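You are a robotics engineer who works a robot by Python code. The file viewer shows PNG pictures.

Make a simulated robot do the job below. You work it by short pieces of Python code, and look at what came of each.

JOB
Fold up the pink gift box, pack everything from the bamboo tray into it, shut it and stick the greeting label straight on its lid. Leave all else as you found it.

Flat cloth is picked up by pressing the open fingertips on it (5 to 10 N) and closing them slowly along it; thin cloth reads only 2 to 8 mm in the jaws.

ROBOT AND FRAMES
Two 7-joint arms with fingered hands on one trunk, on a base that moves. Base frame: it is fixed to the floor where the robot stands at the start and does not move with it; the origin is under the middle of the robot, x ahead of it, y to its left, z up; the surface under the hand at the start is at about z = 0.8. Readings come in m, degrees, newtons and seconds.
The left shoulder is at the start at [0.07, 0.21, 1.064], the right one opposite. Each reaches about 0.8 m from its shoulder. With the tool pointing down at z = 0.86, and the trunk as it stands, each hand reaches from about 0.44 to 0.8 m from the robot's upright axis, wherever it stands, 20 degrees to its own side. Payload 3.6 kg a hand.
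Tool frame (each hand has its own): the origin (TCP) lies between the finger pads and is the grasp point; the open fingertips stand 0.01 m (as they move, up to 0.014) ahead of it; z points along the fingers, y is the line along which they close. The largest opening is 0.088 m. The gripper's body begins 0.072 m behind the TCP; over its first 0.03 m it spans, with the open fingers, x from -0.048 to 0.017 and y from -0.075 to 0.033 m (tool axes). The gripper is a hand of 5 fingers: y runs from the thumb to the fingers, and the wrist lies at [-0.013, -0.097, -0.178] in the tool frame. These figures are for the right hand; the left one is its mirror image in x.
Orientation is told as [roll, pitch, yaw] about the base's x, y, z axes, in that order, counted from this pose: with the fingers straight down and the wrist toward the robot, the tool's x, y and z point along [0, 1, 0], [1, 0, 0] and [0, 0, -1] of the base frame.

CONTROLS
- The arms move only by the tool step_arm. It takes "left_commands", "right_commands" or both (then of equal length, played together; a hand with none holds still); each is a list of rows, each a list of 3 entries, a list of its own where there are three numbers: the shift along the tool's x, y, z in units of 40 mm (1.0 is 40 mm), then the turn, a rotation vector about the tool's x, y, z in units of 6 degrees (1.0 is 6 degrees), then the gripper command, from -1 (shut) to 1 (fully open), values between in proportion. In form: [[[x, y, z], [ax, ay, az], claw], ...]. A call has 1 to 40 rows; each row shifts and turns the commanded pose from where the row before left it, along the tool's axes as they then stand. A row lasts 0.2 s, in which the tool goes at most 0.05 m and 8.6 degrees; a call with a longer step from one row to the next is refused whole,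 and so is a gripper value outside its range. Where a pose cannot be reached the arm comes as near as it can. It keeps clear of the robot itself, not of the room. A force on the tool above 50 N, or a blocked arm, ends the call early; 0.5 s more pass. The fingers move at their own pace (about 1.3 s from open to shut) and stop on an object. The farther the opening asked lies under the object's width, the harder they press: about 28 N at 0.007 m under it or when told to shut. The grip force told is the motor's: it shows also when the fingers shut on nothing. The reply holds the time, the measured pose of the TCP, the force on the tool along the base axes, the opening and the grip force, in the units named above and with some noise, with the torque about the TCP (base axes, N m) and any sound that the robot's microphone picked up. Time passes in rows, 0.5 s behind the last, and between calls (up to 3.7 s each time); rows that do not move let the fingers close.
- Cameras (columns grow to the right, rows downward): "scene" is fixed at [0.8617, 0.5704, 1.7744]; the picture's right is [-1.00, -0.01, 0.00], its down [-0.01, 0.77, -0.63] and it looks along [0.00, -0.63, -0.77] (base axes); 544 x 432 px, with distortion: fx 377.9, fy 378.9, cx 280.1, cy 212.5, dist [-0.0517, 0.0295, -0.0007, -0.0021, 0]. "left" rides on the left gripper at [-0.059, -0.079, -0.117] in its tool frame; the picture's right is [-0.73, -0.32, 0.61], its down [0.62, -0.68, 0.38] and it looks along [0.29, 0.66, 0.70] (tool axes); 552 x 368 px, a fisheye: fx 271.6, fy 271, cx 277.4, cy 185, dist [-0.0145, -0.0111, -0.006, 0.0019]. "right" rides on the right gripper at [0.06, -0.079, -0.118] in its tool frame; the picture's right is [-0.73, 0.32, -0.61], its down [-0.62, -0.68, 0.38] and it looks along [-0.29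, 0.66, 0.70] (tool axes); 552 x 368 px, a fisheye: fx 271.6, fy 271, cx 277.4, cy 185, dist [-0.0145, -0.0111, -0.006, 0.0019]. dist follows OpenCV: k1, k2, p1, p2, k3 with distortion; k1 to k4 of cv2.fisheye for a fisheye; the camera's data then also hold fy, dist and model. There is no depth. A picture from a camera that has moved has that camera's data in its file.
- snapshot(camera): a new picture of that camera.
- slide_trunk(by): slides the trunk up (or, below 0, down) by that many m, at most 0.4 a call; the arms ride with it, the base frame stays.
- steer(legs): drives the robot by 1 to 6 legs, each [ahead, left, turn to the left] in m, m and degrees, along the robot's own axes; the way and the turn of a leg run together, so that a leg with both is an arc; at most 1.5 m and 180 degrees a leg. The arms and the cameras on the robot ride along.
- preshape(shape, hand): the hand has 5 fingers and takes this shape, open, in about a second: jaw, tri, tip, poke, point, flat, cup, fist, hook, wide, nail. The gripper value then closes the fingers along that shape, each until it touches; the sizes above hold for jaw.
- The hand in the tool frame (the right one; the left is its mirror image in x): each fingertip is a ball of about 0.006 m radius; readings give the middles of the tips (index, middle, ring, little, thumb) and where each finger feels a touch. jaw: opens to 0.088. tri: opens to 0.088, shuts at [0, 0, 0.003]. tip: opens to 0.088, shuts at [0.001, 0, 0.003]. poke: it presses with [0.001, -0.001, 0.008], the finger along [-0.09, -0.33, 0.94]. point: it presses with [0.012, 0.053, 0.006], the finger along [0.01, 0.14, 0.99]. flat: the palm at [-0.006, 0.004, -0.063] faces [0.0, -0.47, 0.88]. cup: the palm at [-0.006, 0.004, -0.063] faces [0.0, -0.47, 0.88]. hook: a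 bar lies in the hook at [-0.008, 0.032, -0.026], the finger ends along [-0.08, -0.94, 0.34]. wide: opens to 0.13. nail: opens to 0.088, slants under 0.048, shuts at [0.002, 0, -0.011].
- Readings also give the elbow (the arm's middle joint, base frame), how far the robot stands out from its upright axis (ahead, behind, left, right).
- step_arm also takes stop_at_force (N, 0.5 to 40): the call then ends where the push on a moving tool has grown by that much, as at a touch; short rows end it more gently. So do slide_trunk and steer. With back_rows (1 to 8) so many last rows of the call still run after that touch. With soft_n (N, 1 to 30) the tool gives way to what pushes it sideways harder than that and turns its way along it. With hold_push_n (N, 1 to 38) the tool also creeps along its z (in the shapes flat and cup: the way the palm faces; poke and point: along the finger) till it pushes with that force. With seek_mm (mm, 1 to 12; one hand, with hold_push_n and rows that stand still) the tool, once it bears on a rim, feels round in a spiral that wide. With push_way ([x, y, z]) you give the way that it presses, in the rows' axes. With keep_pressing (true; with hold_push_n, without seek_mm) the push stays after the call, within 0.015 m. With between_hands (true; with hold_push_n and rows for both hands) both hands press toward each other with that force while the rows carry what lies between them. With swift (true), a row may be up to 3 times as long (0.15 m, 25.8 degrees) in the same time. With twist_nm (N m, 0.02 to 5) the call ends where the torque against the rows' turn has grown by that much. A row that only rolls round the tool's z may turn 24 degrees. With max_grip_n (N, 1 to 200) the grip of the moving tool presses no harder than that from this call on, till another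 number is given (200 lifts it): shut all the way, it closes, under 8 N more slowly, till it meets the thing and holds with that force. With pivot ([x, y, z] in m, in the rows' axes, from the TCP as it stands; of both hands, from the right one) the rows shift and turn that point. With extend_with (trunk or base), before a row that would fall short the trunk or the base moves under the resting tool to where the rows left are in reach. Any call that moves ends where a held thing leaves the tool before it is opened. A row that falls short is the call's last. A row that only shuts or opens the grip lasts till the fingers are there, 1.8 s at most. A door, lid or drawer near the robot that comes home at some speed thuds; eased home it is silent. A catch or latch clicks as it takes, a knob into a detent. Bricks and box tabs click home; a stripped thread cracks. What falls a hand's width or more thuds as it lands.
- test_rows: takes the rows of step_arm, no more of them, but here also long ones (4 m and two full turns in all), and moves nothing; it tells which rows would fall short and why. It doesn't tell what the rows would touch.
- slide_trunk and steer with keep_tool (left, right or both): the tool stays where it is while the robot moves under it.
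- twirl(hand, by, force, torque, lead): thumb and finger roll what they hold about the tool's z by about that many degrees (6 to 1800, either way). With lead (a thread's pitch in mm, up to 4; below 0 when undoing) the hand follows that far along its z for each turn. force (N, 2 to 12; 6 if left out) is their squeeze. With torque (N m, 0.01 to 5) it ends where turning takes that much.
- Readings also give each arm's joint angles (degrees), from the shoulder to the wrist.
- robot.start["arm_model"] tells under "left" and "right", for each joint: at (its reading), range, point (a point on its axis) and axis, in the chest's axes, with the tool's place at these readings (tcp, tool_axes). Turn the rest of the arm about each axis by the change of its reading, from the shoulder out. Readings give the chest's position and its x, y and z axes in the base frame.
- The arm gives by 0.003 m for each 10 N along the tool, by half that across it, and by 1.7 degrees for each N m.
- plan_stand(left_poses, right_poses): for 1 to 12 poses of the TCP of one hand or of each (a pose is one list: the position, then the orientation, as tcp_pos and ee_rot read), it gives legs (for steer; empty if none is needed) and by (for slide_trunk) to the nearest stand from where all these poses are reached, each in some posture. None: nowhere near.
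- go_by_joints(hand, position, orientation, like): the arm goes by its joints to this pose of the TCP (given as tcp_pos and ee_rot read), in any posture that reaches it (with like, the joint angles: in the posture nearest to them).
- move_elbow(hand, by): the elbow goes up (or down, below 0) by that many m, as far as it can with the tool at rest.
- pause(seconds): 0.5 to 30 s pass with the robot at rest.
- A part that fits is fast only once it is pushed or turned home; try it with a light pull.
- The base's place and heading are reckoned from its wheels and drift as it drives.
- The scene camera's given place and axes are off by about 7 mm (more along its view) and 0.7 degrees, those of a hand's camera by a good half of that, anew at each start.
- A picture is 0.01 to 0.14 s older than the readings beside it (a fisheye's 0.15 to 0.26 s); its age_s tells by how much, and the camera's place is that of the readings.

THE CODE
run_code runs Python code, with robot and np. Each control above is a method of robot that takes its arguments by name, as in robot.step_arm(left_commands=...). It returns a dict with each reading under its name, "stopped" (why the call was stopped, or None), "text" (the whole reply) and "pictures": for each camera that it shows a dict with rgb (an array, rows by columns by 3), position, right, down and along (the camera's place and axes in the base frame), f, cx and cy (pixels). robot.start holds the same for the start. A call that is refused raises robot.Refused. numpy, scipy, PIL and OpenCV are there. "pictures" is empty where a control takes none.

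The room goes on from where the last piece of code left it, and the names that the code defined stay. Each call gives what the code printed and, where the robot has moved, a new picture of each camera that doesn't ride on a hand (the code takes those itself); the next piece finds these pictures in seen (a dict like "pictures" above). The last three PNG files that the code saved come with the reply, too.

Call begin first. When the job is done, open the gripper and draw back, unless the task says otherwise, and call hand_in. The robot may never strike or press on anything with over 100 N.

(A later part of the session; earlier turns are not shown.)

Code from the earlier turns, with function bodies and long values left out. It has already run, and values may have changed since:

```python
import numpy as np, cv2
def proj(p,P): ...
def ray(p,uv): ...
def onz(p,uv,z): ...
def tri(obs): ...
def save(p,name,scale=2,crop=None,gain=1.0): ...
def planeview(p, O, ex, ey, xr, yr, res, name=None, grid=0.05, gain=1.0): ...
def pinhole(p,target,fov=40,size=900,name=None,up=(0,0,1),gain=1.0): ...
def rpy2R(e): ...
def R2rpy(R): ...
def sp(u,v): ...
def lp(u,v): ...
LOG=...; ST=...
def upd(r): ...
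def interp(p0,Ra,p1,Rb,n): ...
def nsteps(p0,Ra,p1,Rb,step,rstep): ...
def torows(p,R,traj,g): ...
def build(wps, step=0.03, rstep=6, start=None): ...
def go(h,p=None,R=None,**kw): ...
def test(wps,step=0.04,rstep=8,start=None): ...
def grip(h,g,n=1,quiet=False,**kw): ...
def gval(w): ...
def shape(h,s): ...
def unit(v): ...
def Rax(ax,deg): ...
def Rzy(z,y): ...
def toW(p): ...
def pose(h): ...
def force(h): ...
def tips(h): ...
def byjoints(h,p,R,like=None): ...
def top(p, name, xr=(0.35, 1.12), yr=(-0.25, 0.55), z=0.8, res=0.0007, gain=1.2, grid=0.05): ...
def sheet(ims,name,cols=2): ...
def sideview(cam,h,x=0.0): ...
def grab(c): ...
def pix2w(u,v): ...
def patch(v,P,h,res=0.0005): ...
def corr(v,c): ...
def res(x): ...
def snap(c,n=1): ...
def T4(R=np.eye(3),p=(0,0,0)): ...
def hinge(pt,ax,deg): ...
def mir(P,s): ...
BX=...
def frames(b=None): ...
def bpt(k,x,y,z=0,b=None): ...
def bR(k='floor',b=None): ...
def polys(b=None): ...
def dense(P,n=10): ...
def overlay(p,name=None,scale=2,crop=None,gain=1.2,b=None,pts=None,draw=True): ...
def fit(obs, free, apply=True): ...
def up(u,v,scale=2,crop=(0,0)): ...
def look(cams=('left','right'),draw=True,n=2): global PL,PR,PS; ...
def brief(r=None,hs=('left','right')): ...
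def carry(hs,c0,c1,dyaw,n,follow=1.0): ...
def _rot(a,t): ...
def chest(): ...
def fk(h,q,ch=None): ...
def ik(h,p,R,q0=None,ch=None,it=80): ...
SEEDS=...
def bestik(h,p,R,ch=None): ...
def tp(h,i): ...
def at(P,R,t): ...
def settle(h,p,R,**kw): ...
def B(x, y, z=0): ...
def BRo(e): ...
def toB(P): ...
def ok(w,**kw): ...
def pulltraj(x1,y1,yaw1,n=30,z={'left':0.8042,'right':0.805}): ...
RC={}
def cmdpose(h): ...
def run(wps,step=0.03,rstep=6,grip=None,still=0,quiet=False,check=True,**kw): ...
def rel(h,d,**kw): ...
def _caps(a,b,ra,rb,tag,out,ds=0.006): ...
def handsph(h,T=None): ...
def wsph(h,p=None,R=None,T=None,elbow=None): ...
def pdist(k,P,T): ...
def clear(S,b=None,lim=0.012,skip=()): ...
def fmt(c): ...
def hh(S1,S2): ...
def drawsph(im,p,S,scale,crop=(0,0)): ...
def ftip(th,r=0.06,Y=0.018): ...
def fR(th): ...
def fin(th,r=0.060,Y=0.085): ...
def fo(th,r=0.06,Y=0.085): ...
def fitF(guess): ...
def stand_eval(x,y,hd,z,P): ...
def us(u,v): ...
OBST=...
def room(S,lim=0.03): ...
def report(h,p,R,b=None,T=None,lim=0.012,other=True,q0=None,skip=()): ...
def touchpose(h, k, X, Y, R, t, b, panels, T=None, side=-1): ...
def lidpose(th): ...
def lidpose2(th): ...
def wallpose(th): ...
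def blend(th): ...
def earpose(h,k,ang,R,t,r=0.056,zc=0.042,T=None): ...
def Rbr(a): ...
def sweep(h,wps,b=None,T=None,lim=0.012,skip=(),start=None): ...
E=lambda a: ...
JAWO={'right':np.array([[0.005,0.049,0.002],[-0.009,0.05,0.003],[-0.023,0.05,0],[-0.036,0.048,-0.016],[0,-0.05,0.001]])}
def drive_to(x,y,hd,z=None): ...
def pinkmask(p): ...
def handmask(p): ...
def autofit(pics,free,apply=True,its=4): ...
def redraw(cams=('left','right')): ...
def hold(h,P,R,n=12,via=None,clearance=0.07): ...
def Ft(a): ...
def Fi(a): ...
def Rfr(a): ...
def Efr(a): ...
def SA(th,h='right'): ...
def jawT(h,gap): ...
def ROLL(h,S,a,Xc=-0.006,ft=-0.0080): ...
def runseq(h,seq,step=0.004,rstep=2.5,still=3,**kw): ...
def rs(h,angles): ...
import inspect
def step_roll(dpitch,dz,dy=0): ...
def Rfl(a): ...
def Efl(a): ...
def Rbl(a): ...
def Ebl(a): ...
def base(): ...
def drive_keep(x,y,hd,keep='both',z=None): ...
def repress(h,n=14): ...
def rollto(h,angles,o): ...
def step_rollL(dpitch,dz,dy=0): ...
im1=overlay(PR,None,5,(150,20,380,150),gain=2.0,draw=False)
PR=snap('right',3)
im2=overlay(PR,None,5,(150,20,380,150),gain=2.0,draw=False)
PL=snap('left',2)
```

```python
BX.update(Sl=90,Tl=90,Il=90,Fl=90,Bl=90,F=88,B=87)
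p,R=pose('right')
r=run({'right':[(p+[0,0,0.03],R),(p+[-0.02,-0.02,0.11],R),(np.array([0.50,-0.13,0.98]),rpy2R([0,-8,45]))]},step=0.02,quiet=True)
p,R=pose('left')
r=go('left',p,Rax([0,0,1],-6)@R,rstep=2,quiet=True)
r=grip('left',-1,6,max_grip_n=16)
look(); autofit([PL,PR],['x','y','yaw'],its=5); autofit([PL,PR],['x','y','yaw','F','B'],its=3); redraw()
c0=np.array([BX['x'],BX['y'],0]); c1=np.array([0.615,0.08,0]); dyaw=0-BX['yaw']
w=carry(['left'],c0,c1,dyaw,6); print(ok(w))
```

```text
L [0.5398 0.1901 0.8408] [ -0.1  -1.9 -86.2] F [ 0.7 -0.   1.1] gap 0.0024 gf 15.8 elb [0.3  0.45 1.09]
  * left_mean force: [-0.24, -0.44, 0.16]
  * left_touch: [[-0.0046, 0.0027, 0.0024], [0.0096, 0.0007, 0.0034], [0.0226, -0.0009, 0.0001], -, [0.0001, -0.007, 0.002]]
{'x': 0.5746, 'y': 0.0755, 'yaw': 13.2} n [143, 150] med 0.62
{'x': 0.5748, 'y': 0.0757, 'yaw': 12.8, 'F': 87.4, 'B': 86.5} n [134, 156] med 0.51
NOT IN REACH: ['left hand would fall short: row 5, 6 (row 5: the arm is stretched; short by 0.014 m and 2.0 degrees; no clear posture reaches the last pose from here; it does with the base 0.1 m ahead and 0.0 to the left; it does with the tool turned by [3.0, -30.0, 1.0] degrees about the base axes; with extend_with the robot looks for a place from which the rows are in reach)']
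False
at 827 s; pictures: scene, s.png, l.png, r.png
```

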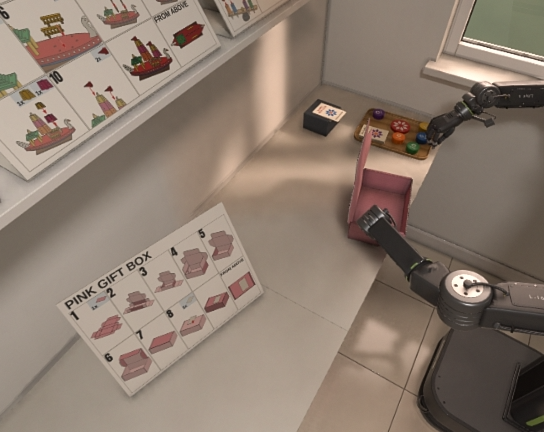

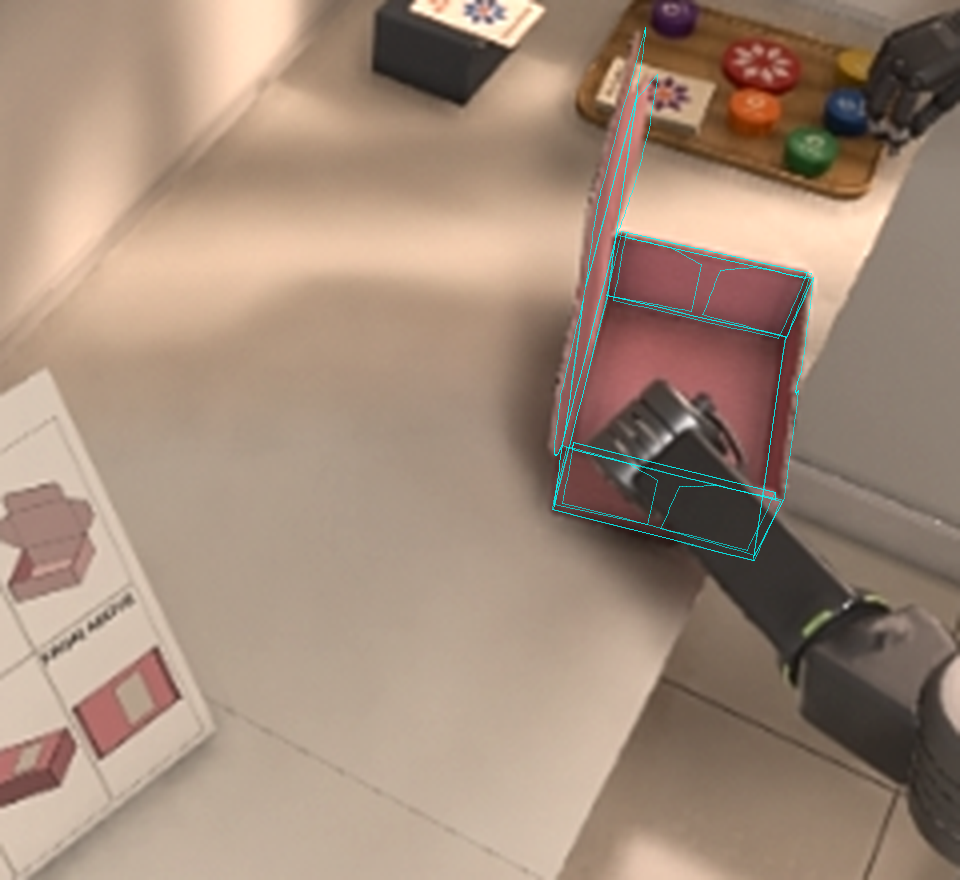

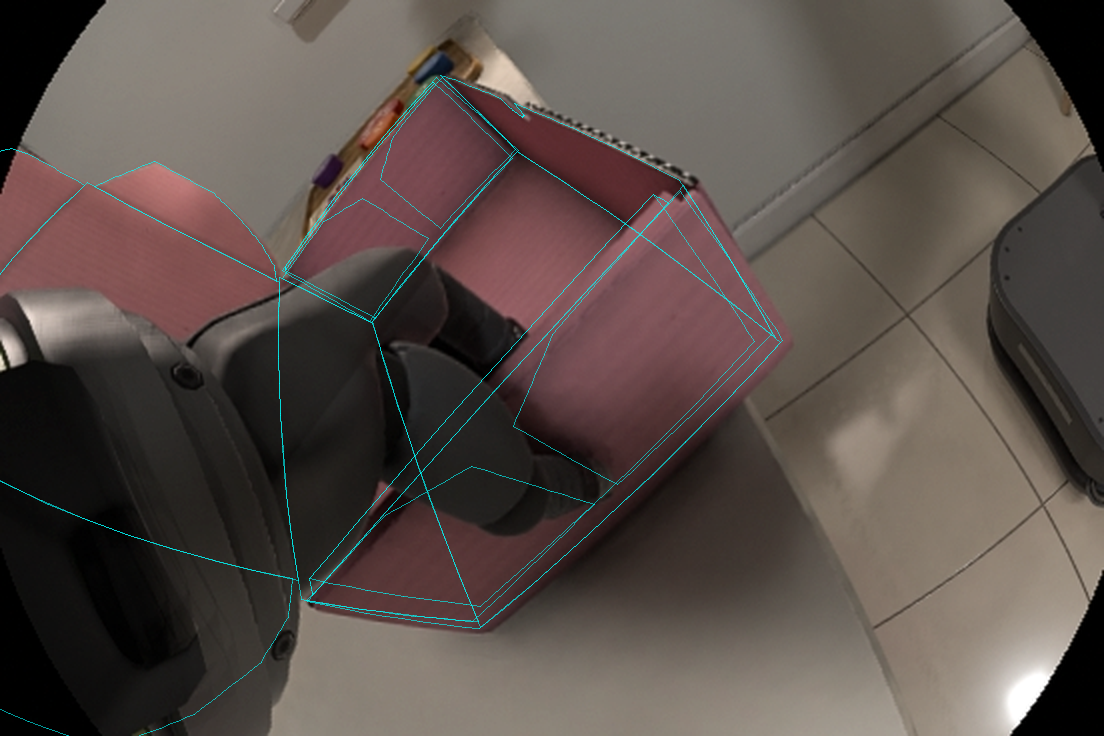

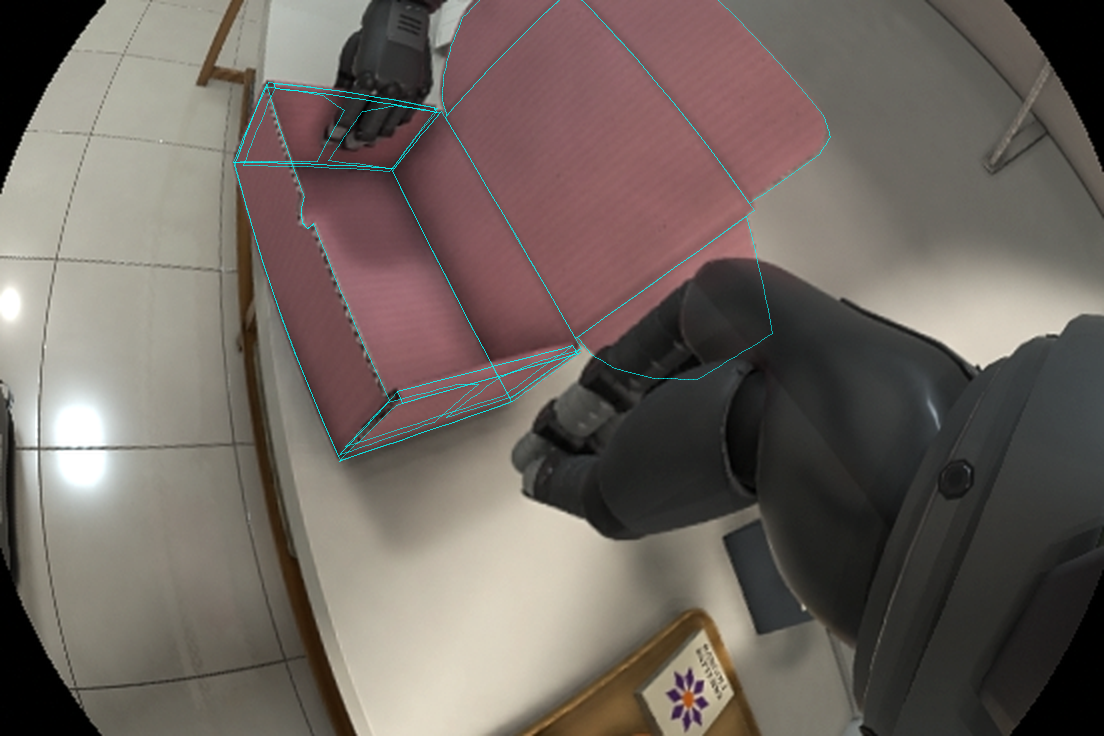

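```python
drive_keep(0.035,0.13,-8,'both')
w=carry(['left'],c0,c1,dyaw,6)
r=run(w,step=0.008,rstep=1.5,still=3)
r=grip('left',gval(0.03),6,quiet=True)
p,R=pose('left')
r=run({'left':[(p+[0,0,0.075],R),(np.array([0.50,0.33,0.99]),rpy2R([0,-10,-55]))]},step=0.02,quiet=True,still=2)
BX.update(x=0.615,y=0.08,yaw=0)
look(); autofit([PL,PR],['x','y','yaw'],its=5); autofit([PL,PR],['x','y','yaw','F','B','Wr','Wl','lid','tuck'],its=3); redraw()
```

```text
None
  L [0.5423 0.1894 0.8417] [ -0.   -1.8 -86.2] F [ 0.1 -0.3 -0.1] gap 0.002 gf 16.4 elb [0.38 0.51 1.11]
  R [ 0.4992 -0.1311  0.9813] [-0.1 -8.3 44.7] F [-0.1  0.2 -0.6] gap 0.0 gf 9.3 elb [ 0.17 -0.38  1.17]
  * left_touch: [[-0.0071, 0.004, 0.0034], [0.0113, -0.0005, 0.0029], [0.023, -0.0036, 0.0], -, [0.0009, -0.0077, 0.0021]]
(array([0.0401, 0.1278, 0.    ]), -8.399999999999999) [0.0422 0.1269 1.1416]
  L [0.608  0.1981 0.8409] [ -0.3  -1.6 -99.1] F [-0.1  1.2  1. ] gap 0.0038 gf 16.1 elb [0.41 0.47 1.09]
  * left_mean force: [0.3, 0.18, -0.19]
  * left_touch: [[-0.0069, 0.0035, 0.003], [0.0058, 0.0007, 0.0037], [0.0229, -0.0033, -0.0003], -, [0.0004, -0.0081, 0.0031]]
{'x': 0.6213, 'y': 0.0797, 'yaw': 2.4} n [219, 201] med 0.64
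{'x': 0.6205, 'y': 0.0798, 'yaw': 2.4, 'F': 89.0, 'B': 88.3, 'Wr': 6.3, 'Wl': -1.9, 'lid': -3.8, 'tuck': 0.1} n [217, 197] med 0.71
at 840 s; pictures: scene, s.png, l.png, r.png
```

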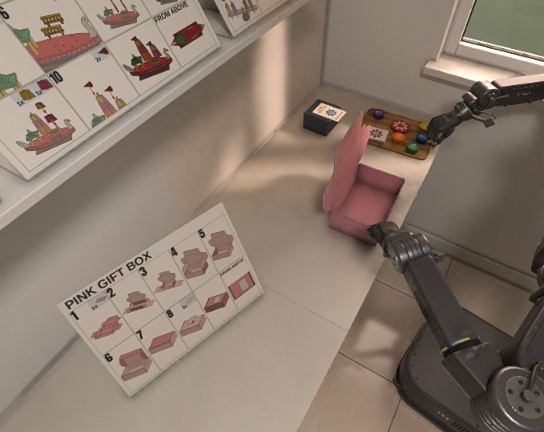

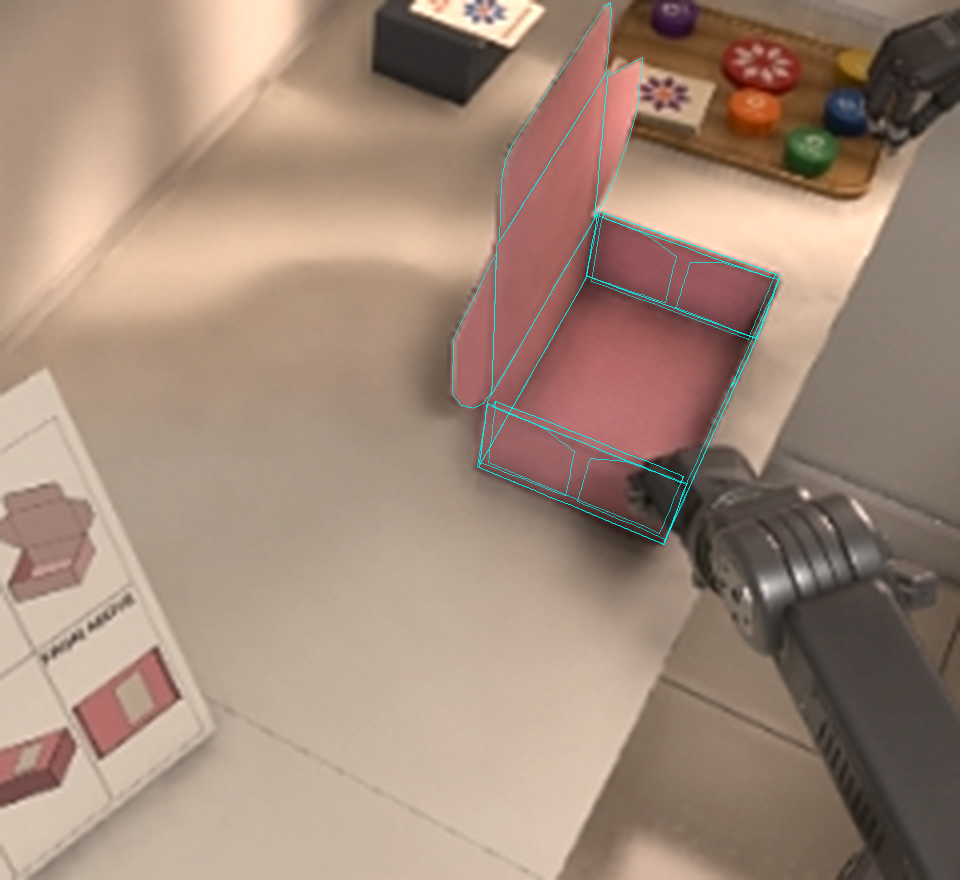

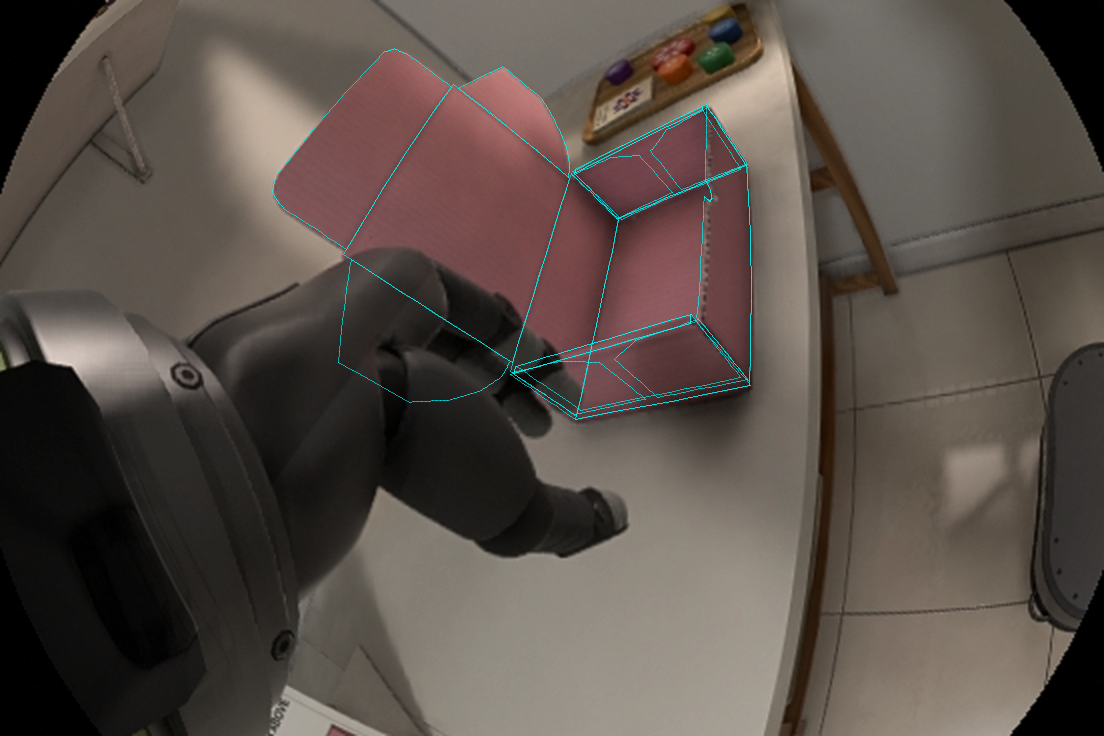

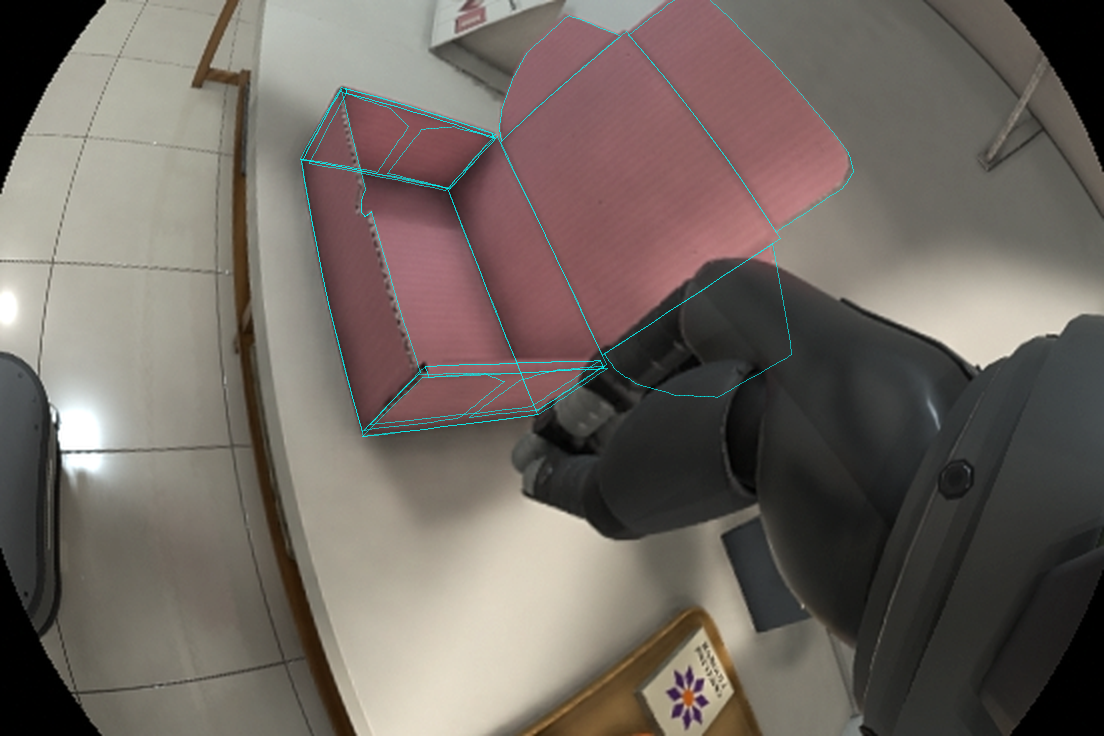

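```python
PS=snap('scene',4)
save(PS,'a.png',5,(340,20,544,180),gain=1.1)
def ony(p,uv,y):
    r=ray(p,np.array(uv,float)); return p['position']+r*((y-p['position'][1])/r[1])
print(OBST)
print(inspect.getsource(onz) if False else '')
for uv in((427,61),(422,71),(544,92),(544,104)):
    print(uv,[ony(PS,uv,y).round(3) for y in(-0.52,-0.47)])
```

```text
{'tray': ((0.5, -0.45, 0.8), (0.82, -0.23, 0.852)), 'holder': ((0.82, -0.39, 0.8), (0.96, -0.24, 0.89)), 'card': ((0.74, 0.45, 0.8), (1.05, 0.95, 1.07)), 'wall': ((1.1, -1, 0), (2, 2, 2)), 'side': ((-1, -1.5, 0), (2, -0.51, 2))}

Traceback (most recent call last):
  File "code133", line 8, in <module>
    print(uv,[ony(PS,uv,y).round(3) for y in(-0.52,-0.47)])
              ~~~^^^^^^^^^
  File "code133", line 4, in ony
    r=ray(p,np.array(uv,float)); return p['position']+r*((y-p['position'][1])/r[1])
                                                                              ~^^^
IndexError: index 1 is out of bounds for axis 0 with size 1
at 840 s; pictures: a.png
```

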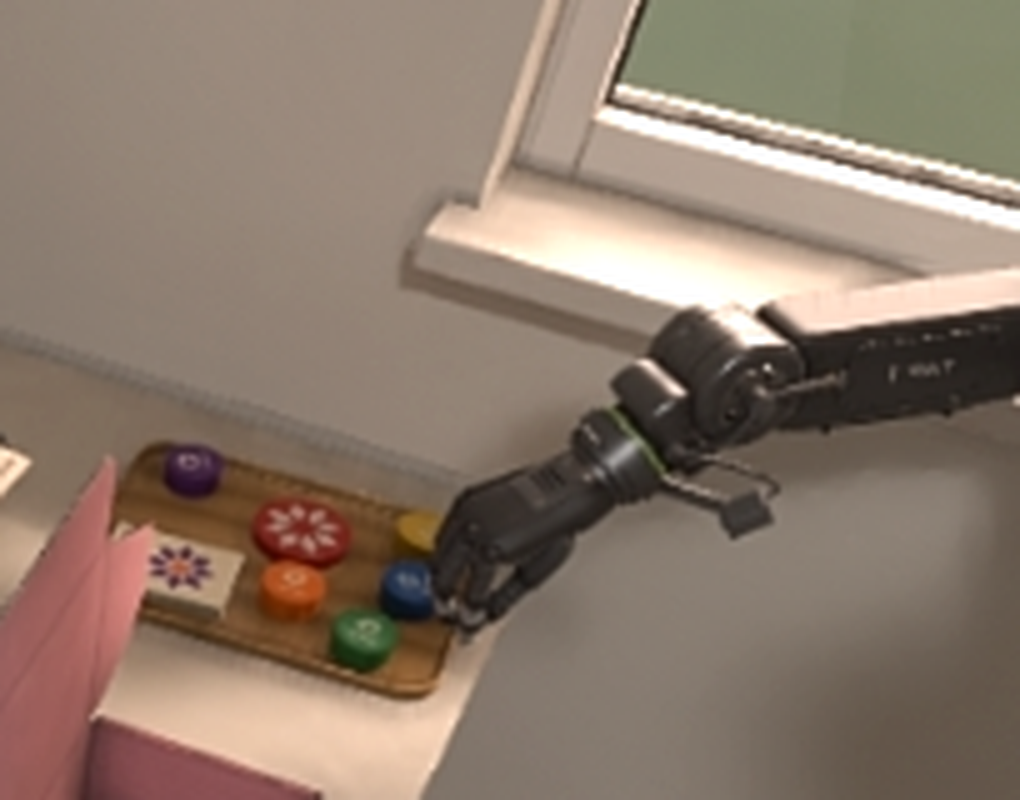

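```python
def ony(p,uv,y):
    r=np.ravel(ray(p,np.array(uv,float))); return p['position']+r*((y-p['position'][1])/r[1])
ua=lambda u,v: up(u,v,5,(340,20))
print('table/wall', onz(PS,ua(0,335),0.8), onz(PS,ua(465,480),0.8))
for y in(-0.50,-0.52,-0.54):
    a=ony(PS,ua(445,203),y); print(y,'sill top at wall',a,'front top corner',onz(PS,ua(425,236),a[2]),'front top right',onz(PS,ua(680,313),a[2]))
print(ST['stands out'])
```

```text
table/wall [[ 1.0103 -0.5564  0.8   ]] [[ 0.5733 -0.5654  0.8   ]]
-0.5 sill top at wall [ 0.6514 -0.5     1.0601] front top corner [[ 0.6504 -0.4445  1.0601]] front top right [[ 0.4651 -0.4401  1.0601]]
-0.52 sill top at wall [ 0.6542 -0.52    1.0501] front top corner [[ 0.6531 -0.4637  1.0501]] front top right [[ 0.4653 -0.4592  1.0501]]
-0.54 sill top at wall [ 0.6569 -0.54    1.0402] front top corner [[ 0.6558 -0.4829  1.0402]] front top right [[ 0.4654 -0.4784  1.0402]]
[0.543, 0.267, 0.583, 0.554]
at 840 s; pictures: none, as the robot has not moved
```

```python
OBST['side']=((-1,-1.5,0),(2,-0.55,2)); OBST['sill']=((-1,-0.7,0.98),(0.68,-0.485,1.06))
grip('right',1,1,quiet=True)
w=[(np.array([0.56,-0.20,0.99]),rpy2R([0,-12,5]))]
sweep('right',w,T=JAWO['right'])
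r=run({'right':w},step=0.02,still=3)
print(ST['right_joint angles'],ST['stands out'])
V1=snap('right',3); save(V1,'a.png',2,gain=1.2)
```

```text
sweep ik -69 |  | index-index:398
NOT IN REACH: ['right hand would fall short: row 3, 4, 5, 6, 7, 8, 9, 10 (row 3: joint 3, 7 at its end (1 is at the shoulder); short by 0.008 m and 4.0 degrees; another posture of the arm reaches the last pose; with extend_with the robot looks for a place from which the rows are in reach)']
Traceback (most recent call last):
  File "code135", line 5, in <module>
    r=run({'right':w},step=0.02,still=3)
  File "code31", line 14, in run
    if check and not ok(wps,start=start): raise RuntimeError('not in reach')
                                          ^^^^^^^^^^^^^^^^^^^^^^^^^^^^^^^^^^
RuntimeError: not in reach
at 841 s; pictures: scene
```

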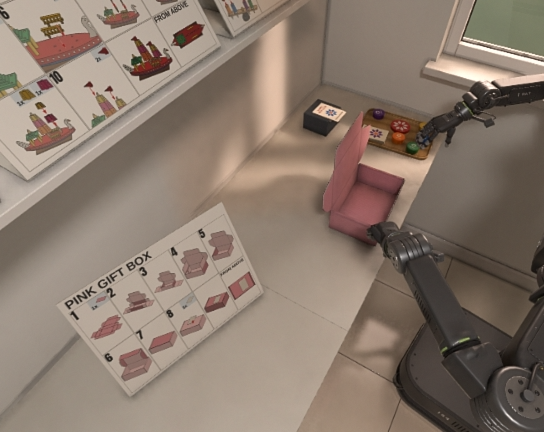

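```python
print(ST['right_joint angles'])
items0={'purple':(0.775,-0.43),'red':(0.665,-0.385),'yellow':(0.565,-0.43),'blue':(0.56,-0.355),'green':(0.575,-0.285),'orange':(0.655,-0.315),'book':(0.745,-0.295)}
PS=snap('scene',4)
for n,uv in dict(purple=(192,462),red=(302,528),yellow=(425,528),blue=(410,582),green=(364,630),orange=(293,580),book=(180,567)).items():
    print(n,onz(PS,ua(*uv),0.835).round(3))
def post(h,p,R,ch,seeds=SEEDS):
    out=[]
    for q0 in seeds:
        q,err,m,el=ik(h,np.array(p,float),R,q0,ch,it=50)
        if err<0.002 and not any(np.abs(q-o[0]).max()<0.3 for o in out): out.append((q,m,el))
    return out
for st in ((0.08,0.0,-10,1.15),(0.10,0.0,-25,1.15)):
  ch=(np.array([st[0],st[1],st[3]]),Rax([0,0,1],st[2])); print(st)
  for p,e in (((0.775,-0.43,0.825),(0,-8,-10)),((0.565,-0.43,0.825),(0,-5,-10)),((0.56,-0.25,0.98),(0,-10,0)),((0.62,0.14,0.825),(0,-3,20)),((0.62,0.0,0.825),(0,-3,10))):
    print(' ',p,e)
    for q,m,el in post('right',p,rpy2R(e),ch): print('     ',np.degrees(q).round(),round(m),el.round(2))
```

```text
[103.6, 68.1, -104.7, 115.5, -79.4, 41.1, 170.1]
purple [[ 0.773 -0.414  0.835]]
red [[ 0.665 -0.377  0.835]]
yellow [[ 0.579 -0.43   0.835]]
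blue [[ 0.569 -0.357  0.835]]
green [[ 0.582 -0.282  0.835]]
orange [[ 0.649 -0.31   0.835]]
book [[ 0.731 -0.278  0.835]]
(0.08, 0.0, -10, 1.15)
  (0.775, -0.43, 0.825) (0, -8, -10)
      [ 73.  15. -78.  11.  87. -30.  -9.] 9 [ 0.39 -0.32  1.07]
      [ 70.  14. -51.  11.  61. -33. -10.] 9 [ 0.39 -0.32  1.07]
      [ 69.  12. -25.  11.  38. -35. -13.] 9 [ 0.39 -0.32  1.07]
  (0.565, -0.43, 0.825) (0, -5, -10)
      [ 69.  68. -92. 100.  41. -39.  57.] 42 [ 0.19 -0.51  1.1 ]
      [ 35.  63. -48. 100.  41. -50.  40.] 31 [ 0.17 -0.49  1.03]
      [ 20.  52. -24. 100.  38. -59.  27.] 22 [ 0.16 -0.46  0.97]
      [ 50.  67. -69. 100.  42. -45.  48.] 36 [ 0.18 -0.51  1.07]
  (0.56, -0.25, 0.98) (0, -10, 0)
      [  96.   58. -100.  125.   46.  -63.   71.] 18 [ 0.25 -0.49  1.17]
  (0.62, 0.14, 0.825) (0, -3, 20)
      [ 69. -14. -94.  64.  37. -58.  61.] 9 [ 0.4  -0.17  1.05]
  (0.62, 0.0, 0.825) (0, -3, 10)
      [  77.    9. -102.   87.   37.  -61.   77.] 20 [ 0.4  -0.29  1.07]
      [ 41.   1. -56.  87.  10. -77.  39.] 4 [ 0.32 -0.24  0.93]
(0.1, 0.0, -25, 1.15)
  (0.775, -0.43, 0.825) (0, -8, -10)
  (0.565, -0.43, 0.825) (0, -5, -10)
      [ 71.  48. -92.  92.  45. -41.  49.] 40 [ 0.18 -0.5   1.08]
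      [ 50.  44. -61.  92.  41. -52.  33.] 29 [ 0.17 -0.48  1.01]
      [ 39.  37. -43.  92.  37. -60.  22.] 21 [ 0.16 -0.45  0.96]
  (0.56, -0.25, 0.98) (0, -10, 0)
      [ 96.  38. -99. 117.  48. -59.  69.] 22 [ 0.24 -0.48  1.17]
  (0.62, 0.14, 0.825) (0, -3, 20)
  (0.62, 0.0, 0.825) (0, -3, 10)
      [ 71.  -8. -97.  76.  37. -60.  65.] 15 [ 0.36 -0.27  1.05]
      [ 53.  -9. -76.  76.  21. -69.  47.] 12 [ 0.33 -0.25  0.98]
at 841 s; pictures: none, as the robot has not moved
```

```python
b,h0=base()
r=upd(robot.steer(legs=[[-0.15,0.03,0]])); RC.clear(); print(base())
b,h0=base(); Q=Rax([0,0,1],h0)
p=b+Q@[0.52,-0.25,0.99]; R=Q@rpy2R([0,-18,10])
sol=post('right',p,R,chest()); 
for q,m,el in sol: print(np.degrees(q).round(),round(m),el.round(2))
q=max([s for s in sol if s[0][5]<0],key=lambda s:s[1])[0]
r=byjoints('right',p,R,like=np.degrees(q)); print(ST['right_joint angles'],ST['stands out'])
for st in ((0.10,0.10,-5,1.12),(0.12,0.10,-10,1.08),(0.12,0.05,0,1.08),(0.12,0.0,10,1.08),(0.05,0.1,0,1.08),(0.05,0.05,10,1.08),(0.0,0.0,10,1.08)):
  ch=(np.array([st[0],st[1],st[3]]),Rax([0,0,1],st[2])); print(st)
  for p,e in (((0.775,-0.414,0.825),(0,-15,-20)),((0.579,-0.43,0.825),(0,-5,-25)),((0.6,-0.25,0.96),(0,-10,-10)),((0.62,0.14,0.825),(0,-3,30)),((0.62,0.0,0.825),(0,-3,20))):
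    q,err,m,el=ik('right',np.array(p),rpy2R(e),np.radians([70,30,-90,80,45,-45,50]),ch,it=50)
    print('    ',p,np.degrees(q).round(),round(m if err<0.002 else -1000*err),el.round(2))
```

```text
(array([-0.1009,  0.18  ,  0.    ]), -8.399999999999999)
[ 90.  75. -92. 126.  45. -51.  59.] 18 [-0.   -0.34  1.14]
[ 52.  71. -49. 126.  45. -60.  48.] 18 [-0.   -0.33  1.08]
  R [ 0.3771 -0.1434  0.9899] [  0.1 -18.3   1.5] F [0.5 0.7 0. ] gap 0.0871 gf 0.1 elb [-0.   -0.34  1.13]
[89.3, 75.2, -90.0, 127.9, 44.8, -52.7, 58.7] [0.581, 0.267, 0.583, 0.565]
(0.1, 0.1, -5, 1.12)
     (0.775, -0.414, 0.825) [ 70.  44. -80.  44.  57. -28.  32.] 42 [ 0.36 -0.32  1.04]
     (0.579, -0.43, 0.825) [ 62.  80. -81.  95.  48. -42.  57.] 39 [ 0.2  -0.42  1.09]
     (0.6, -0.25, 0.96) [ 86.  74. -86. 120.  50. -63.  61.] 18 [ 0.23 -0.41  1.11]
     (0.62, 0.14, 0.825) [ 75.  16. -94.  95.  42. -57.  57.] 24 [ 0.44 -0.2   1.04]
     (0.62, 0.0, 0.825) [ 73.  38. -91. 108.  40. -57.  58.] 24 [ 0.38 -0.3   1.04]
(0.12, 0.1, -10, 1.08)
     (0.775, -0.414, 0.825) [ 74.  42. -79.  51.  55. -34.  34.] 47 [ 0.35 -0.34  1.02]
     (0.579, -0.43, 0.825) [ 69.  78. -81.  99.  52. -48.  52.] 33 [ 0.19 -0.42  1.05]
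     (0.6, -0.25, 0.96) [ 98.  69. -92. 121.  56. -65.  60.] 16 [ 0.24 -0.41  1.1 ]
     (0.62, 0.14, 0.825) [ 83.  11. -97.  98.  48. -58.  59.] 23 [ 0.44 -0.2   1.04]
     (0.62, 0.0, 0.825) [ 81.  33. -95. 110.  46. -59.  60.] 22 [ 0.39 -0.31  1.04]
(0.12, 0.05, 0, 1.08)
     (0.775, -0.414, 0.825) [ 69.  61. -79.  74.  42. -41.  55.] 40 [ 0.35 -0.41  1.02]
     (0.579, -0.43, 0.825) [ 63.  93. -80. 113.  45. -49.  66.] 31 [ 0.2  -0.47  1.08]
     (0.6, -0.25, 0.96) [100.  79. -93. 131.  53. -73.  68.] 8 [ 0.27 -0.45  1.1 ]
     (0.62, 0.14, 0.825) [  86.   14. -101.  101.   46.  -61.   71.] 20 [ 0.49 -0.21  1.05]
     (0.62, 0.0, 0.825) [  85.   38. -100.  117.   42.  -63.   73.] 18 [ 0.45 -0.32  1.05]
(0.12, 0.0, 10, 1.08)
     (0.775, -0.414, 0.825) [ 65.  76. -79.  89.  35. -45.  69.] 36 [ 0.37 -0.46  1.04]
     (0.579, -0.43, 0.825) [ 57. 107. -82. 124.  37. -49.  81.] 20 [ 0.23 -0.5   1.12]
     (0.6, -0.25, 0.96) [ 115.   87. -106.  140.   52.  -81.   75.] 0 [ 0.32 -0.49  1.09]
     (0.62, 0.14, 0.825) [  89.   18. -104.  102.   46.  -63.   80.] 18 [ 0.53 -0.21  1.07]
     (0.62, 0.0, 0.825) [  90.   42. -106.  121.   40.  -67.   84.] 14 [ 0.5  -0.33  1.07]
(0.05, 0.1, 0, 1.08)
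     (0.775, -0.414, 0.825) [ 75.  38. -76.  24.  73. -29.  10.] 22 [ 0.37 -0.28  1.02]
     (0.579, -0.43, 0.825) [ 67.  82. -80.  90.  55. -45.  50.] 36 [ 0.19 -0.41  1.06]
     (0.6, -0.25, 0.96) [ 93.  75. -87. 112.  56. -65.  55.] 16 [ 0.23 -0.4   1.09]
     (0.62, 0.14, 0.825) [ 80.  20. -92.  90.  51. -56.  51.] 25 [ 0.41 -0.19  1.03]
     (0.62, 0.0, 0.825) [ 78.  41. -90. 103.  49. -56.  53.] 25 [ 0.36 -0.29  1.03]
(0.05, 0.05, 10, 1.08)
     (0.775, -0.414, 0.825) [ 69.  63. -79.  58.  51. -35.  46.] 46 [ 0.35 -0.37  1.03]
     (0.579, -0.43, 0.825) [ 61.  97. -80. 104.  49. -45.  65.] 36 [ 0.2  -0.45  1.09]
     (0.6, -0.25, 0.96) [ 88.  86. -81. 123.  54. -72.  62.] 9 [ 0.26 -0.43  1.08]
     (0.62, 0.14, 0.825) [ 82.  26. -95.  95.  48. -59.  61.] 22 [ 0.45 -0.2   1.04]
     (0.62, 0.0, 0.825) [ 80.  49. -93. 110.  45. -60.  64.] 21 [ 0.41 -0.31  1.04]
(0.0, 0.0, 10, 1.08)
     (0.775, -0.414, 0.825) [ 73.  49. -78.  43.  51. -36.  42.] 41 [ 0.35 -0.37  1.02]
     (0.579, -0.43, 0.825) [ 65.  86. -80. 100.  46. -53.  67.] 28 [ 0.2  -0.48  1.06]
     (0.6, -0.25, 0.96) [103.  72. -98. 114.  53. -71.  68.] 10 [ 0.27 -0.45  1.1 ]
     (0.62, 0.14, 0.825) [ 80.  14. -90.  73.  52. -56.  50.] 25 [ 0.41 -0.19  1.03]
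     (0.62, 0.0, 0.825) [ 81.  36. -92.  93.  48. -58.  59.] 23 [ 0.39 -0.3   1.04]
at 846 s; pictures: scene
```

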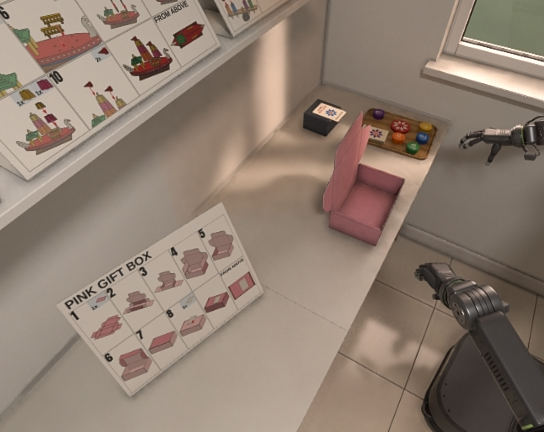

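```python
drive_to(0.09,0.13,-5,1.14)
TV=[]
for p,e in (((0.60,-0.33,0.98),(0,-5,-35)),((0.66,-0.39,0.97),(0,-8,-40))):
    w=[(np.array(p),rpy2R(e))]; sweep('right',w); r=run({'right':w},step=0.02,still=3); TV.append(snap('right',3)); print(ST['stands out'])
save(TV[0],'a.png',2,gain=1.1); save(TV[1],'b.png',2,gain=1.1)
```

```text
None
  L [0.5387 0.3565 0.9957] [  0.  -10.1 -51.5] F [-0.5  0.5 -0.6] gap 0.0296 gf 0.0 elb [0.23 0.64 1.14]
  R [ 0.5884 -0.1637  0.9963] [ -0.  -17.9   4.9] F [0.3 0.3 0.1] gap 0.0871 gf 0.0 elb [ 0.22 -0.38  1.14]
[0.0916 0.1281 1.1392] -4.799999999999997
sweep ik 9 |  | camera-index:433
  R [ 0.6015 -0.3312  0.9808] [  0.2  -5.3 -34.9] F [-0.3 -0.3  0.4] gap 0.0871 gf 0.0 elb [ 0.23 -0.38  1.13]
  * right_mean force: [-0.16, -0.77, -0.32]
[0.602, 0.267, 0.583, 0.563]
sweep ik 10 |  | camera-index:539
  R [ 0.6585 -0.39    0.9709] [  0.2  -8.2 -40. ] F [ 0.1 -0.   0. ] gap 0.0871 gf 0.0 elb [ 0.27 -0.37  1.14]
  * right_mean force: [0.38, -0.76, 0.15]
[0.663, 0.267, 0.583, 0.541]
at 853 s; pictures: scene, a.png, b.png
```

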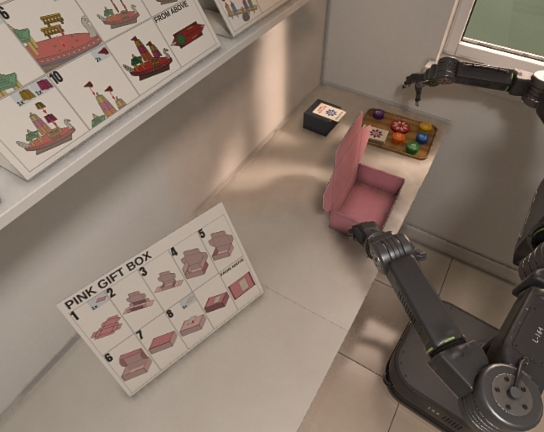

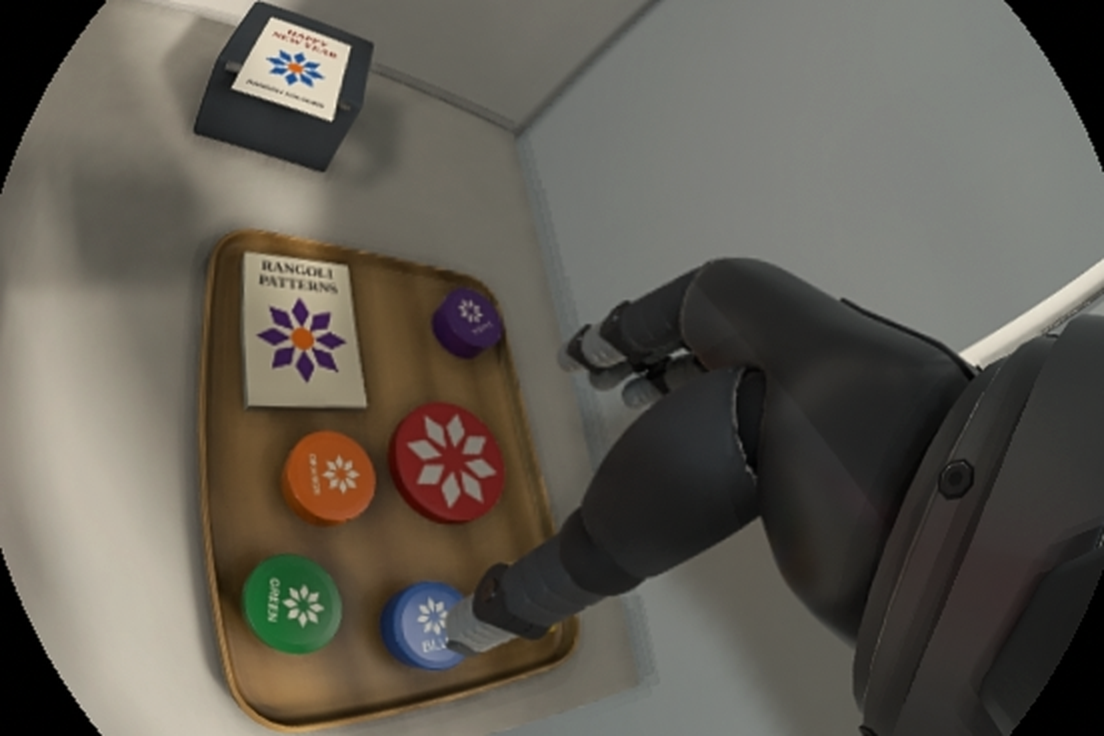

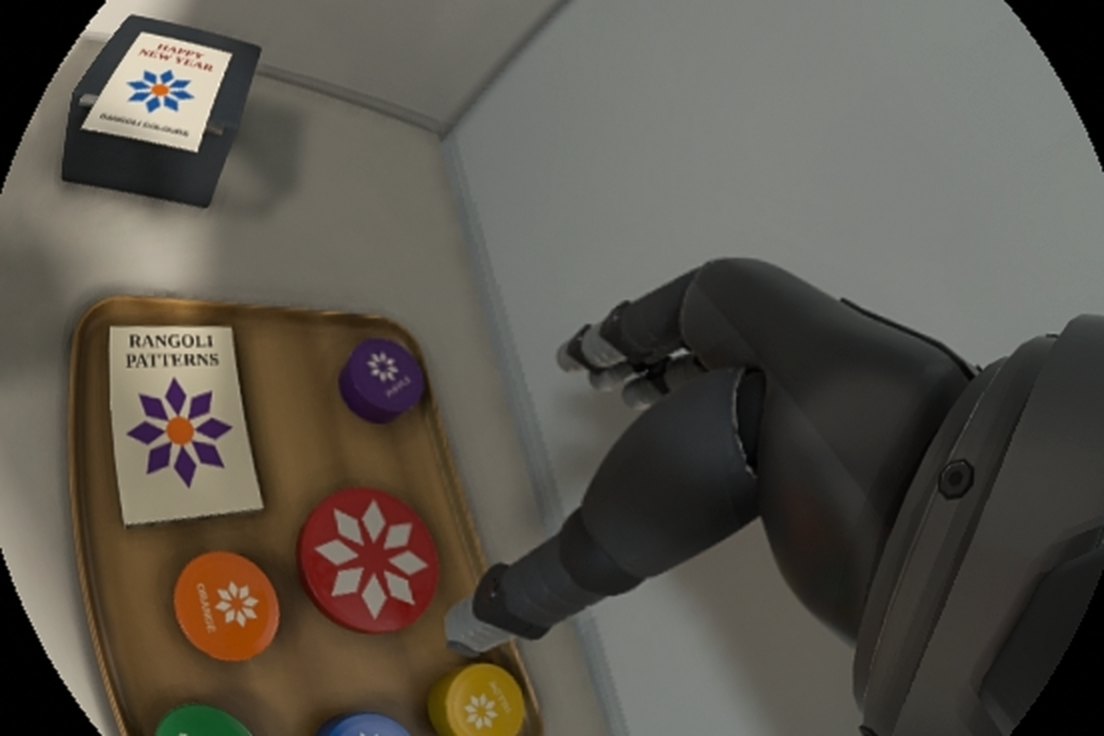

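```python
for p,e in (((0.56,-0.30,0.93),(0,-25,-42)),((0.60,-0.20,0.94),(0,-10,-15))):
    w=[(np.array(p),rpy2R(e))]; sweep('right',w); r=run({'right':w},step=0.02,still=3); TV.append(snap('right',3))
save(TV[2],'a.png',2,gain=1.1); save(TV[3],'b.png',2,gain=1.1)
```

```text
sweep ik 0 |  | camera-index:471
  R [ 0.5595 -0.3014  0.9308] [  0.2 -24.9 -41.9] F [ 0.2 -0.6  0.1] gap 0.0871 gf 0.1 elb [ 0.22 -0.38  1.15]
  * right_mean force: [-0.62, 0.17, -0.43]
sweep ik 1 |  | camera-index:416
  R [ 0.6026 -0.2005  0.9383] [  0.1 -10.2 -15. ] F [ 0.1 -0.4  0.4] gap 0.0871 gf 0.0 elb [ 0.27 -0.37  1.18]
  * right_mean force: [0.34, 0.25, -0.11]
at 858 s; pictures: scene, a.png, b.png
```

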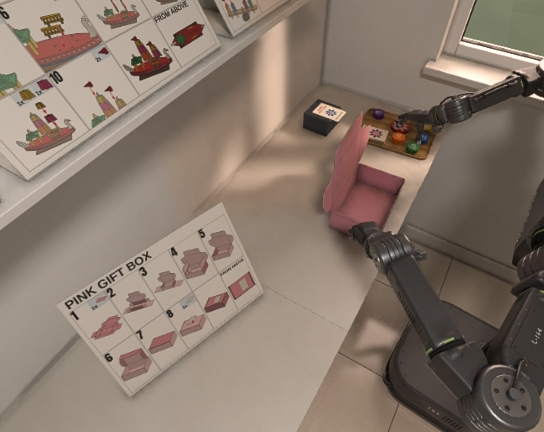

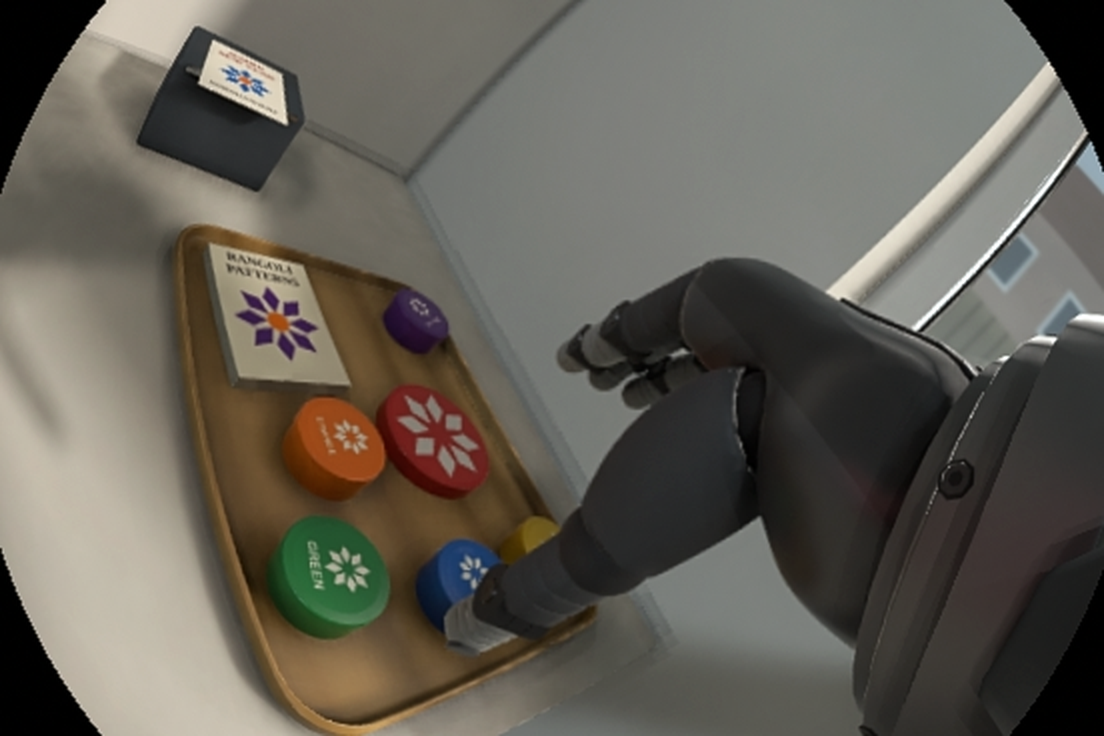

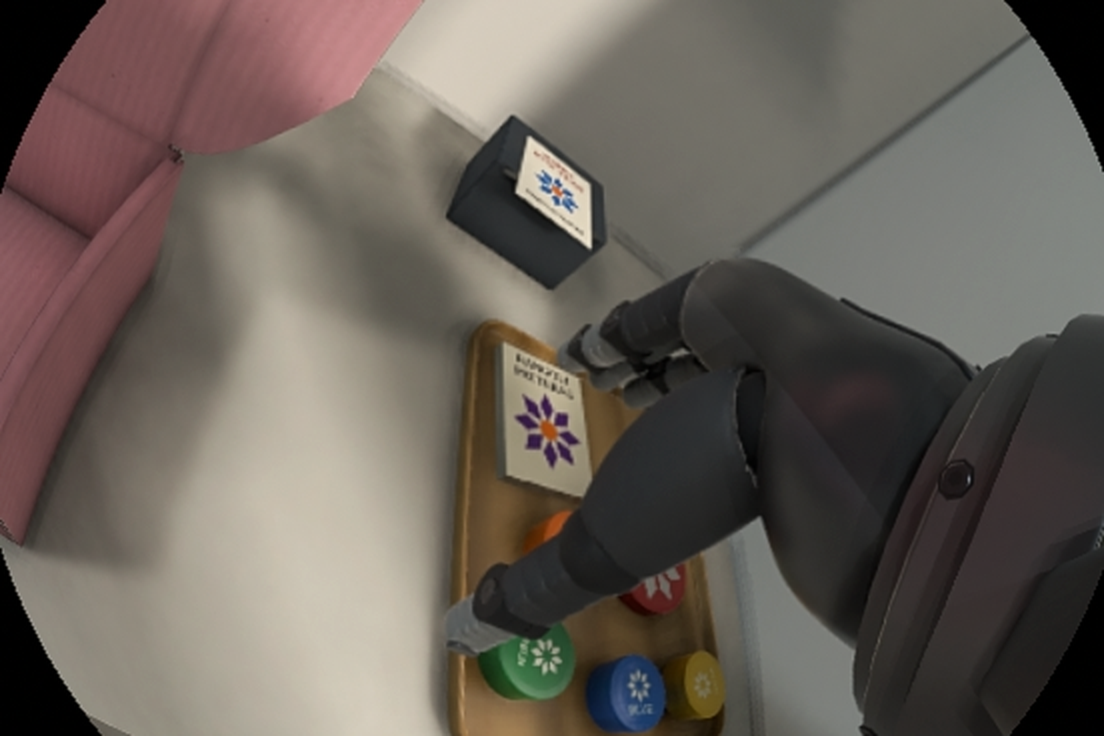

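```python
obsI={'book':{0:(301,339),1:(180,431),2:(279,322),3:(549,431)},'purple':{0:(471,312),1:(383,367),2:(421,307)},'red':{0:(452,461),1:(373,558),2:(440,435)},
'orange':{0:(341,474),1:(237,604),2:(351,436)},'green':{0:(304,606),2:(348,570),3:(547,655)},'blue':{0:(433,617),2:(474,571),3:(639,685)},'yellow':{1:(481,710),3:(702,684)},'label':{0:(296,68),1:(160,90),2:(245,80),3:(558,191)}}
for n,o in obsI.items():
    X,e=tri([(TV[i],up(*uv)) for i,uv in o.items()]); print(n,X.round(4),np.round(e,1))
ims=[top(TV[i],None,xr=(0.50,0.84),yr=(-0.48,-0.20),z=z,res=0.0005,gain=1.3,grid=0.02) for i,z in((0,0.835),(1,0.835),(2,0.835),(3,0.835))]
sheet(ims[:2],'a.png',2); sheet(ims[2:],'b.png',2)
```

```text
book [ 0.7363 -0.3106  0.8118] [0.9 0.4 1.4 0.9]
purple [ 0.7759 -0.4318  0.8267] [0.6 0.5 0.5]
red [ 0.6657 -0.4088  0.8139] [0.9 0.7 0.8]
orange [ 0.648  -0.3286  0.8266] [0.6 0.3 0.4]
green [ 0.5795 -0.302   0.8247] [0.8 1.6 1.7]
blue [ 0.5697 -0.3712  0.8272] [0.7 0.9 1. ]
yellow [ 0.5744 -0.4407  0.8247] [1.1 0.8]
label [ 0.9224 -0.2615  0.8734] [0.6 0.1 0.7 0.9]
at 858 s; pictures: a.png, b.png
```

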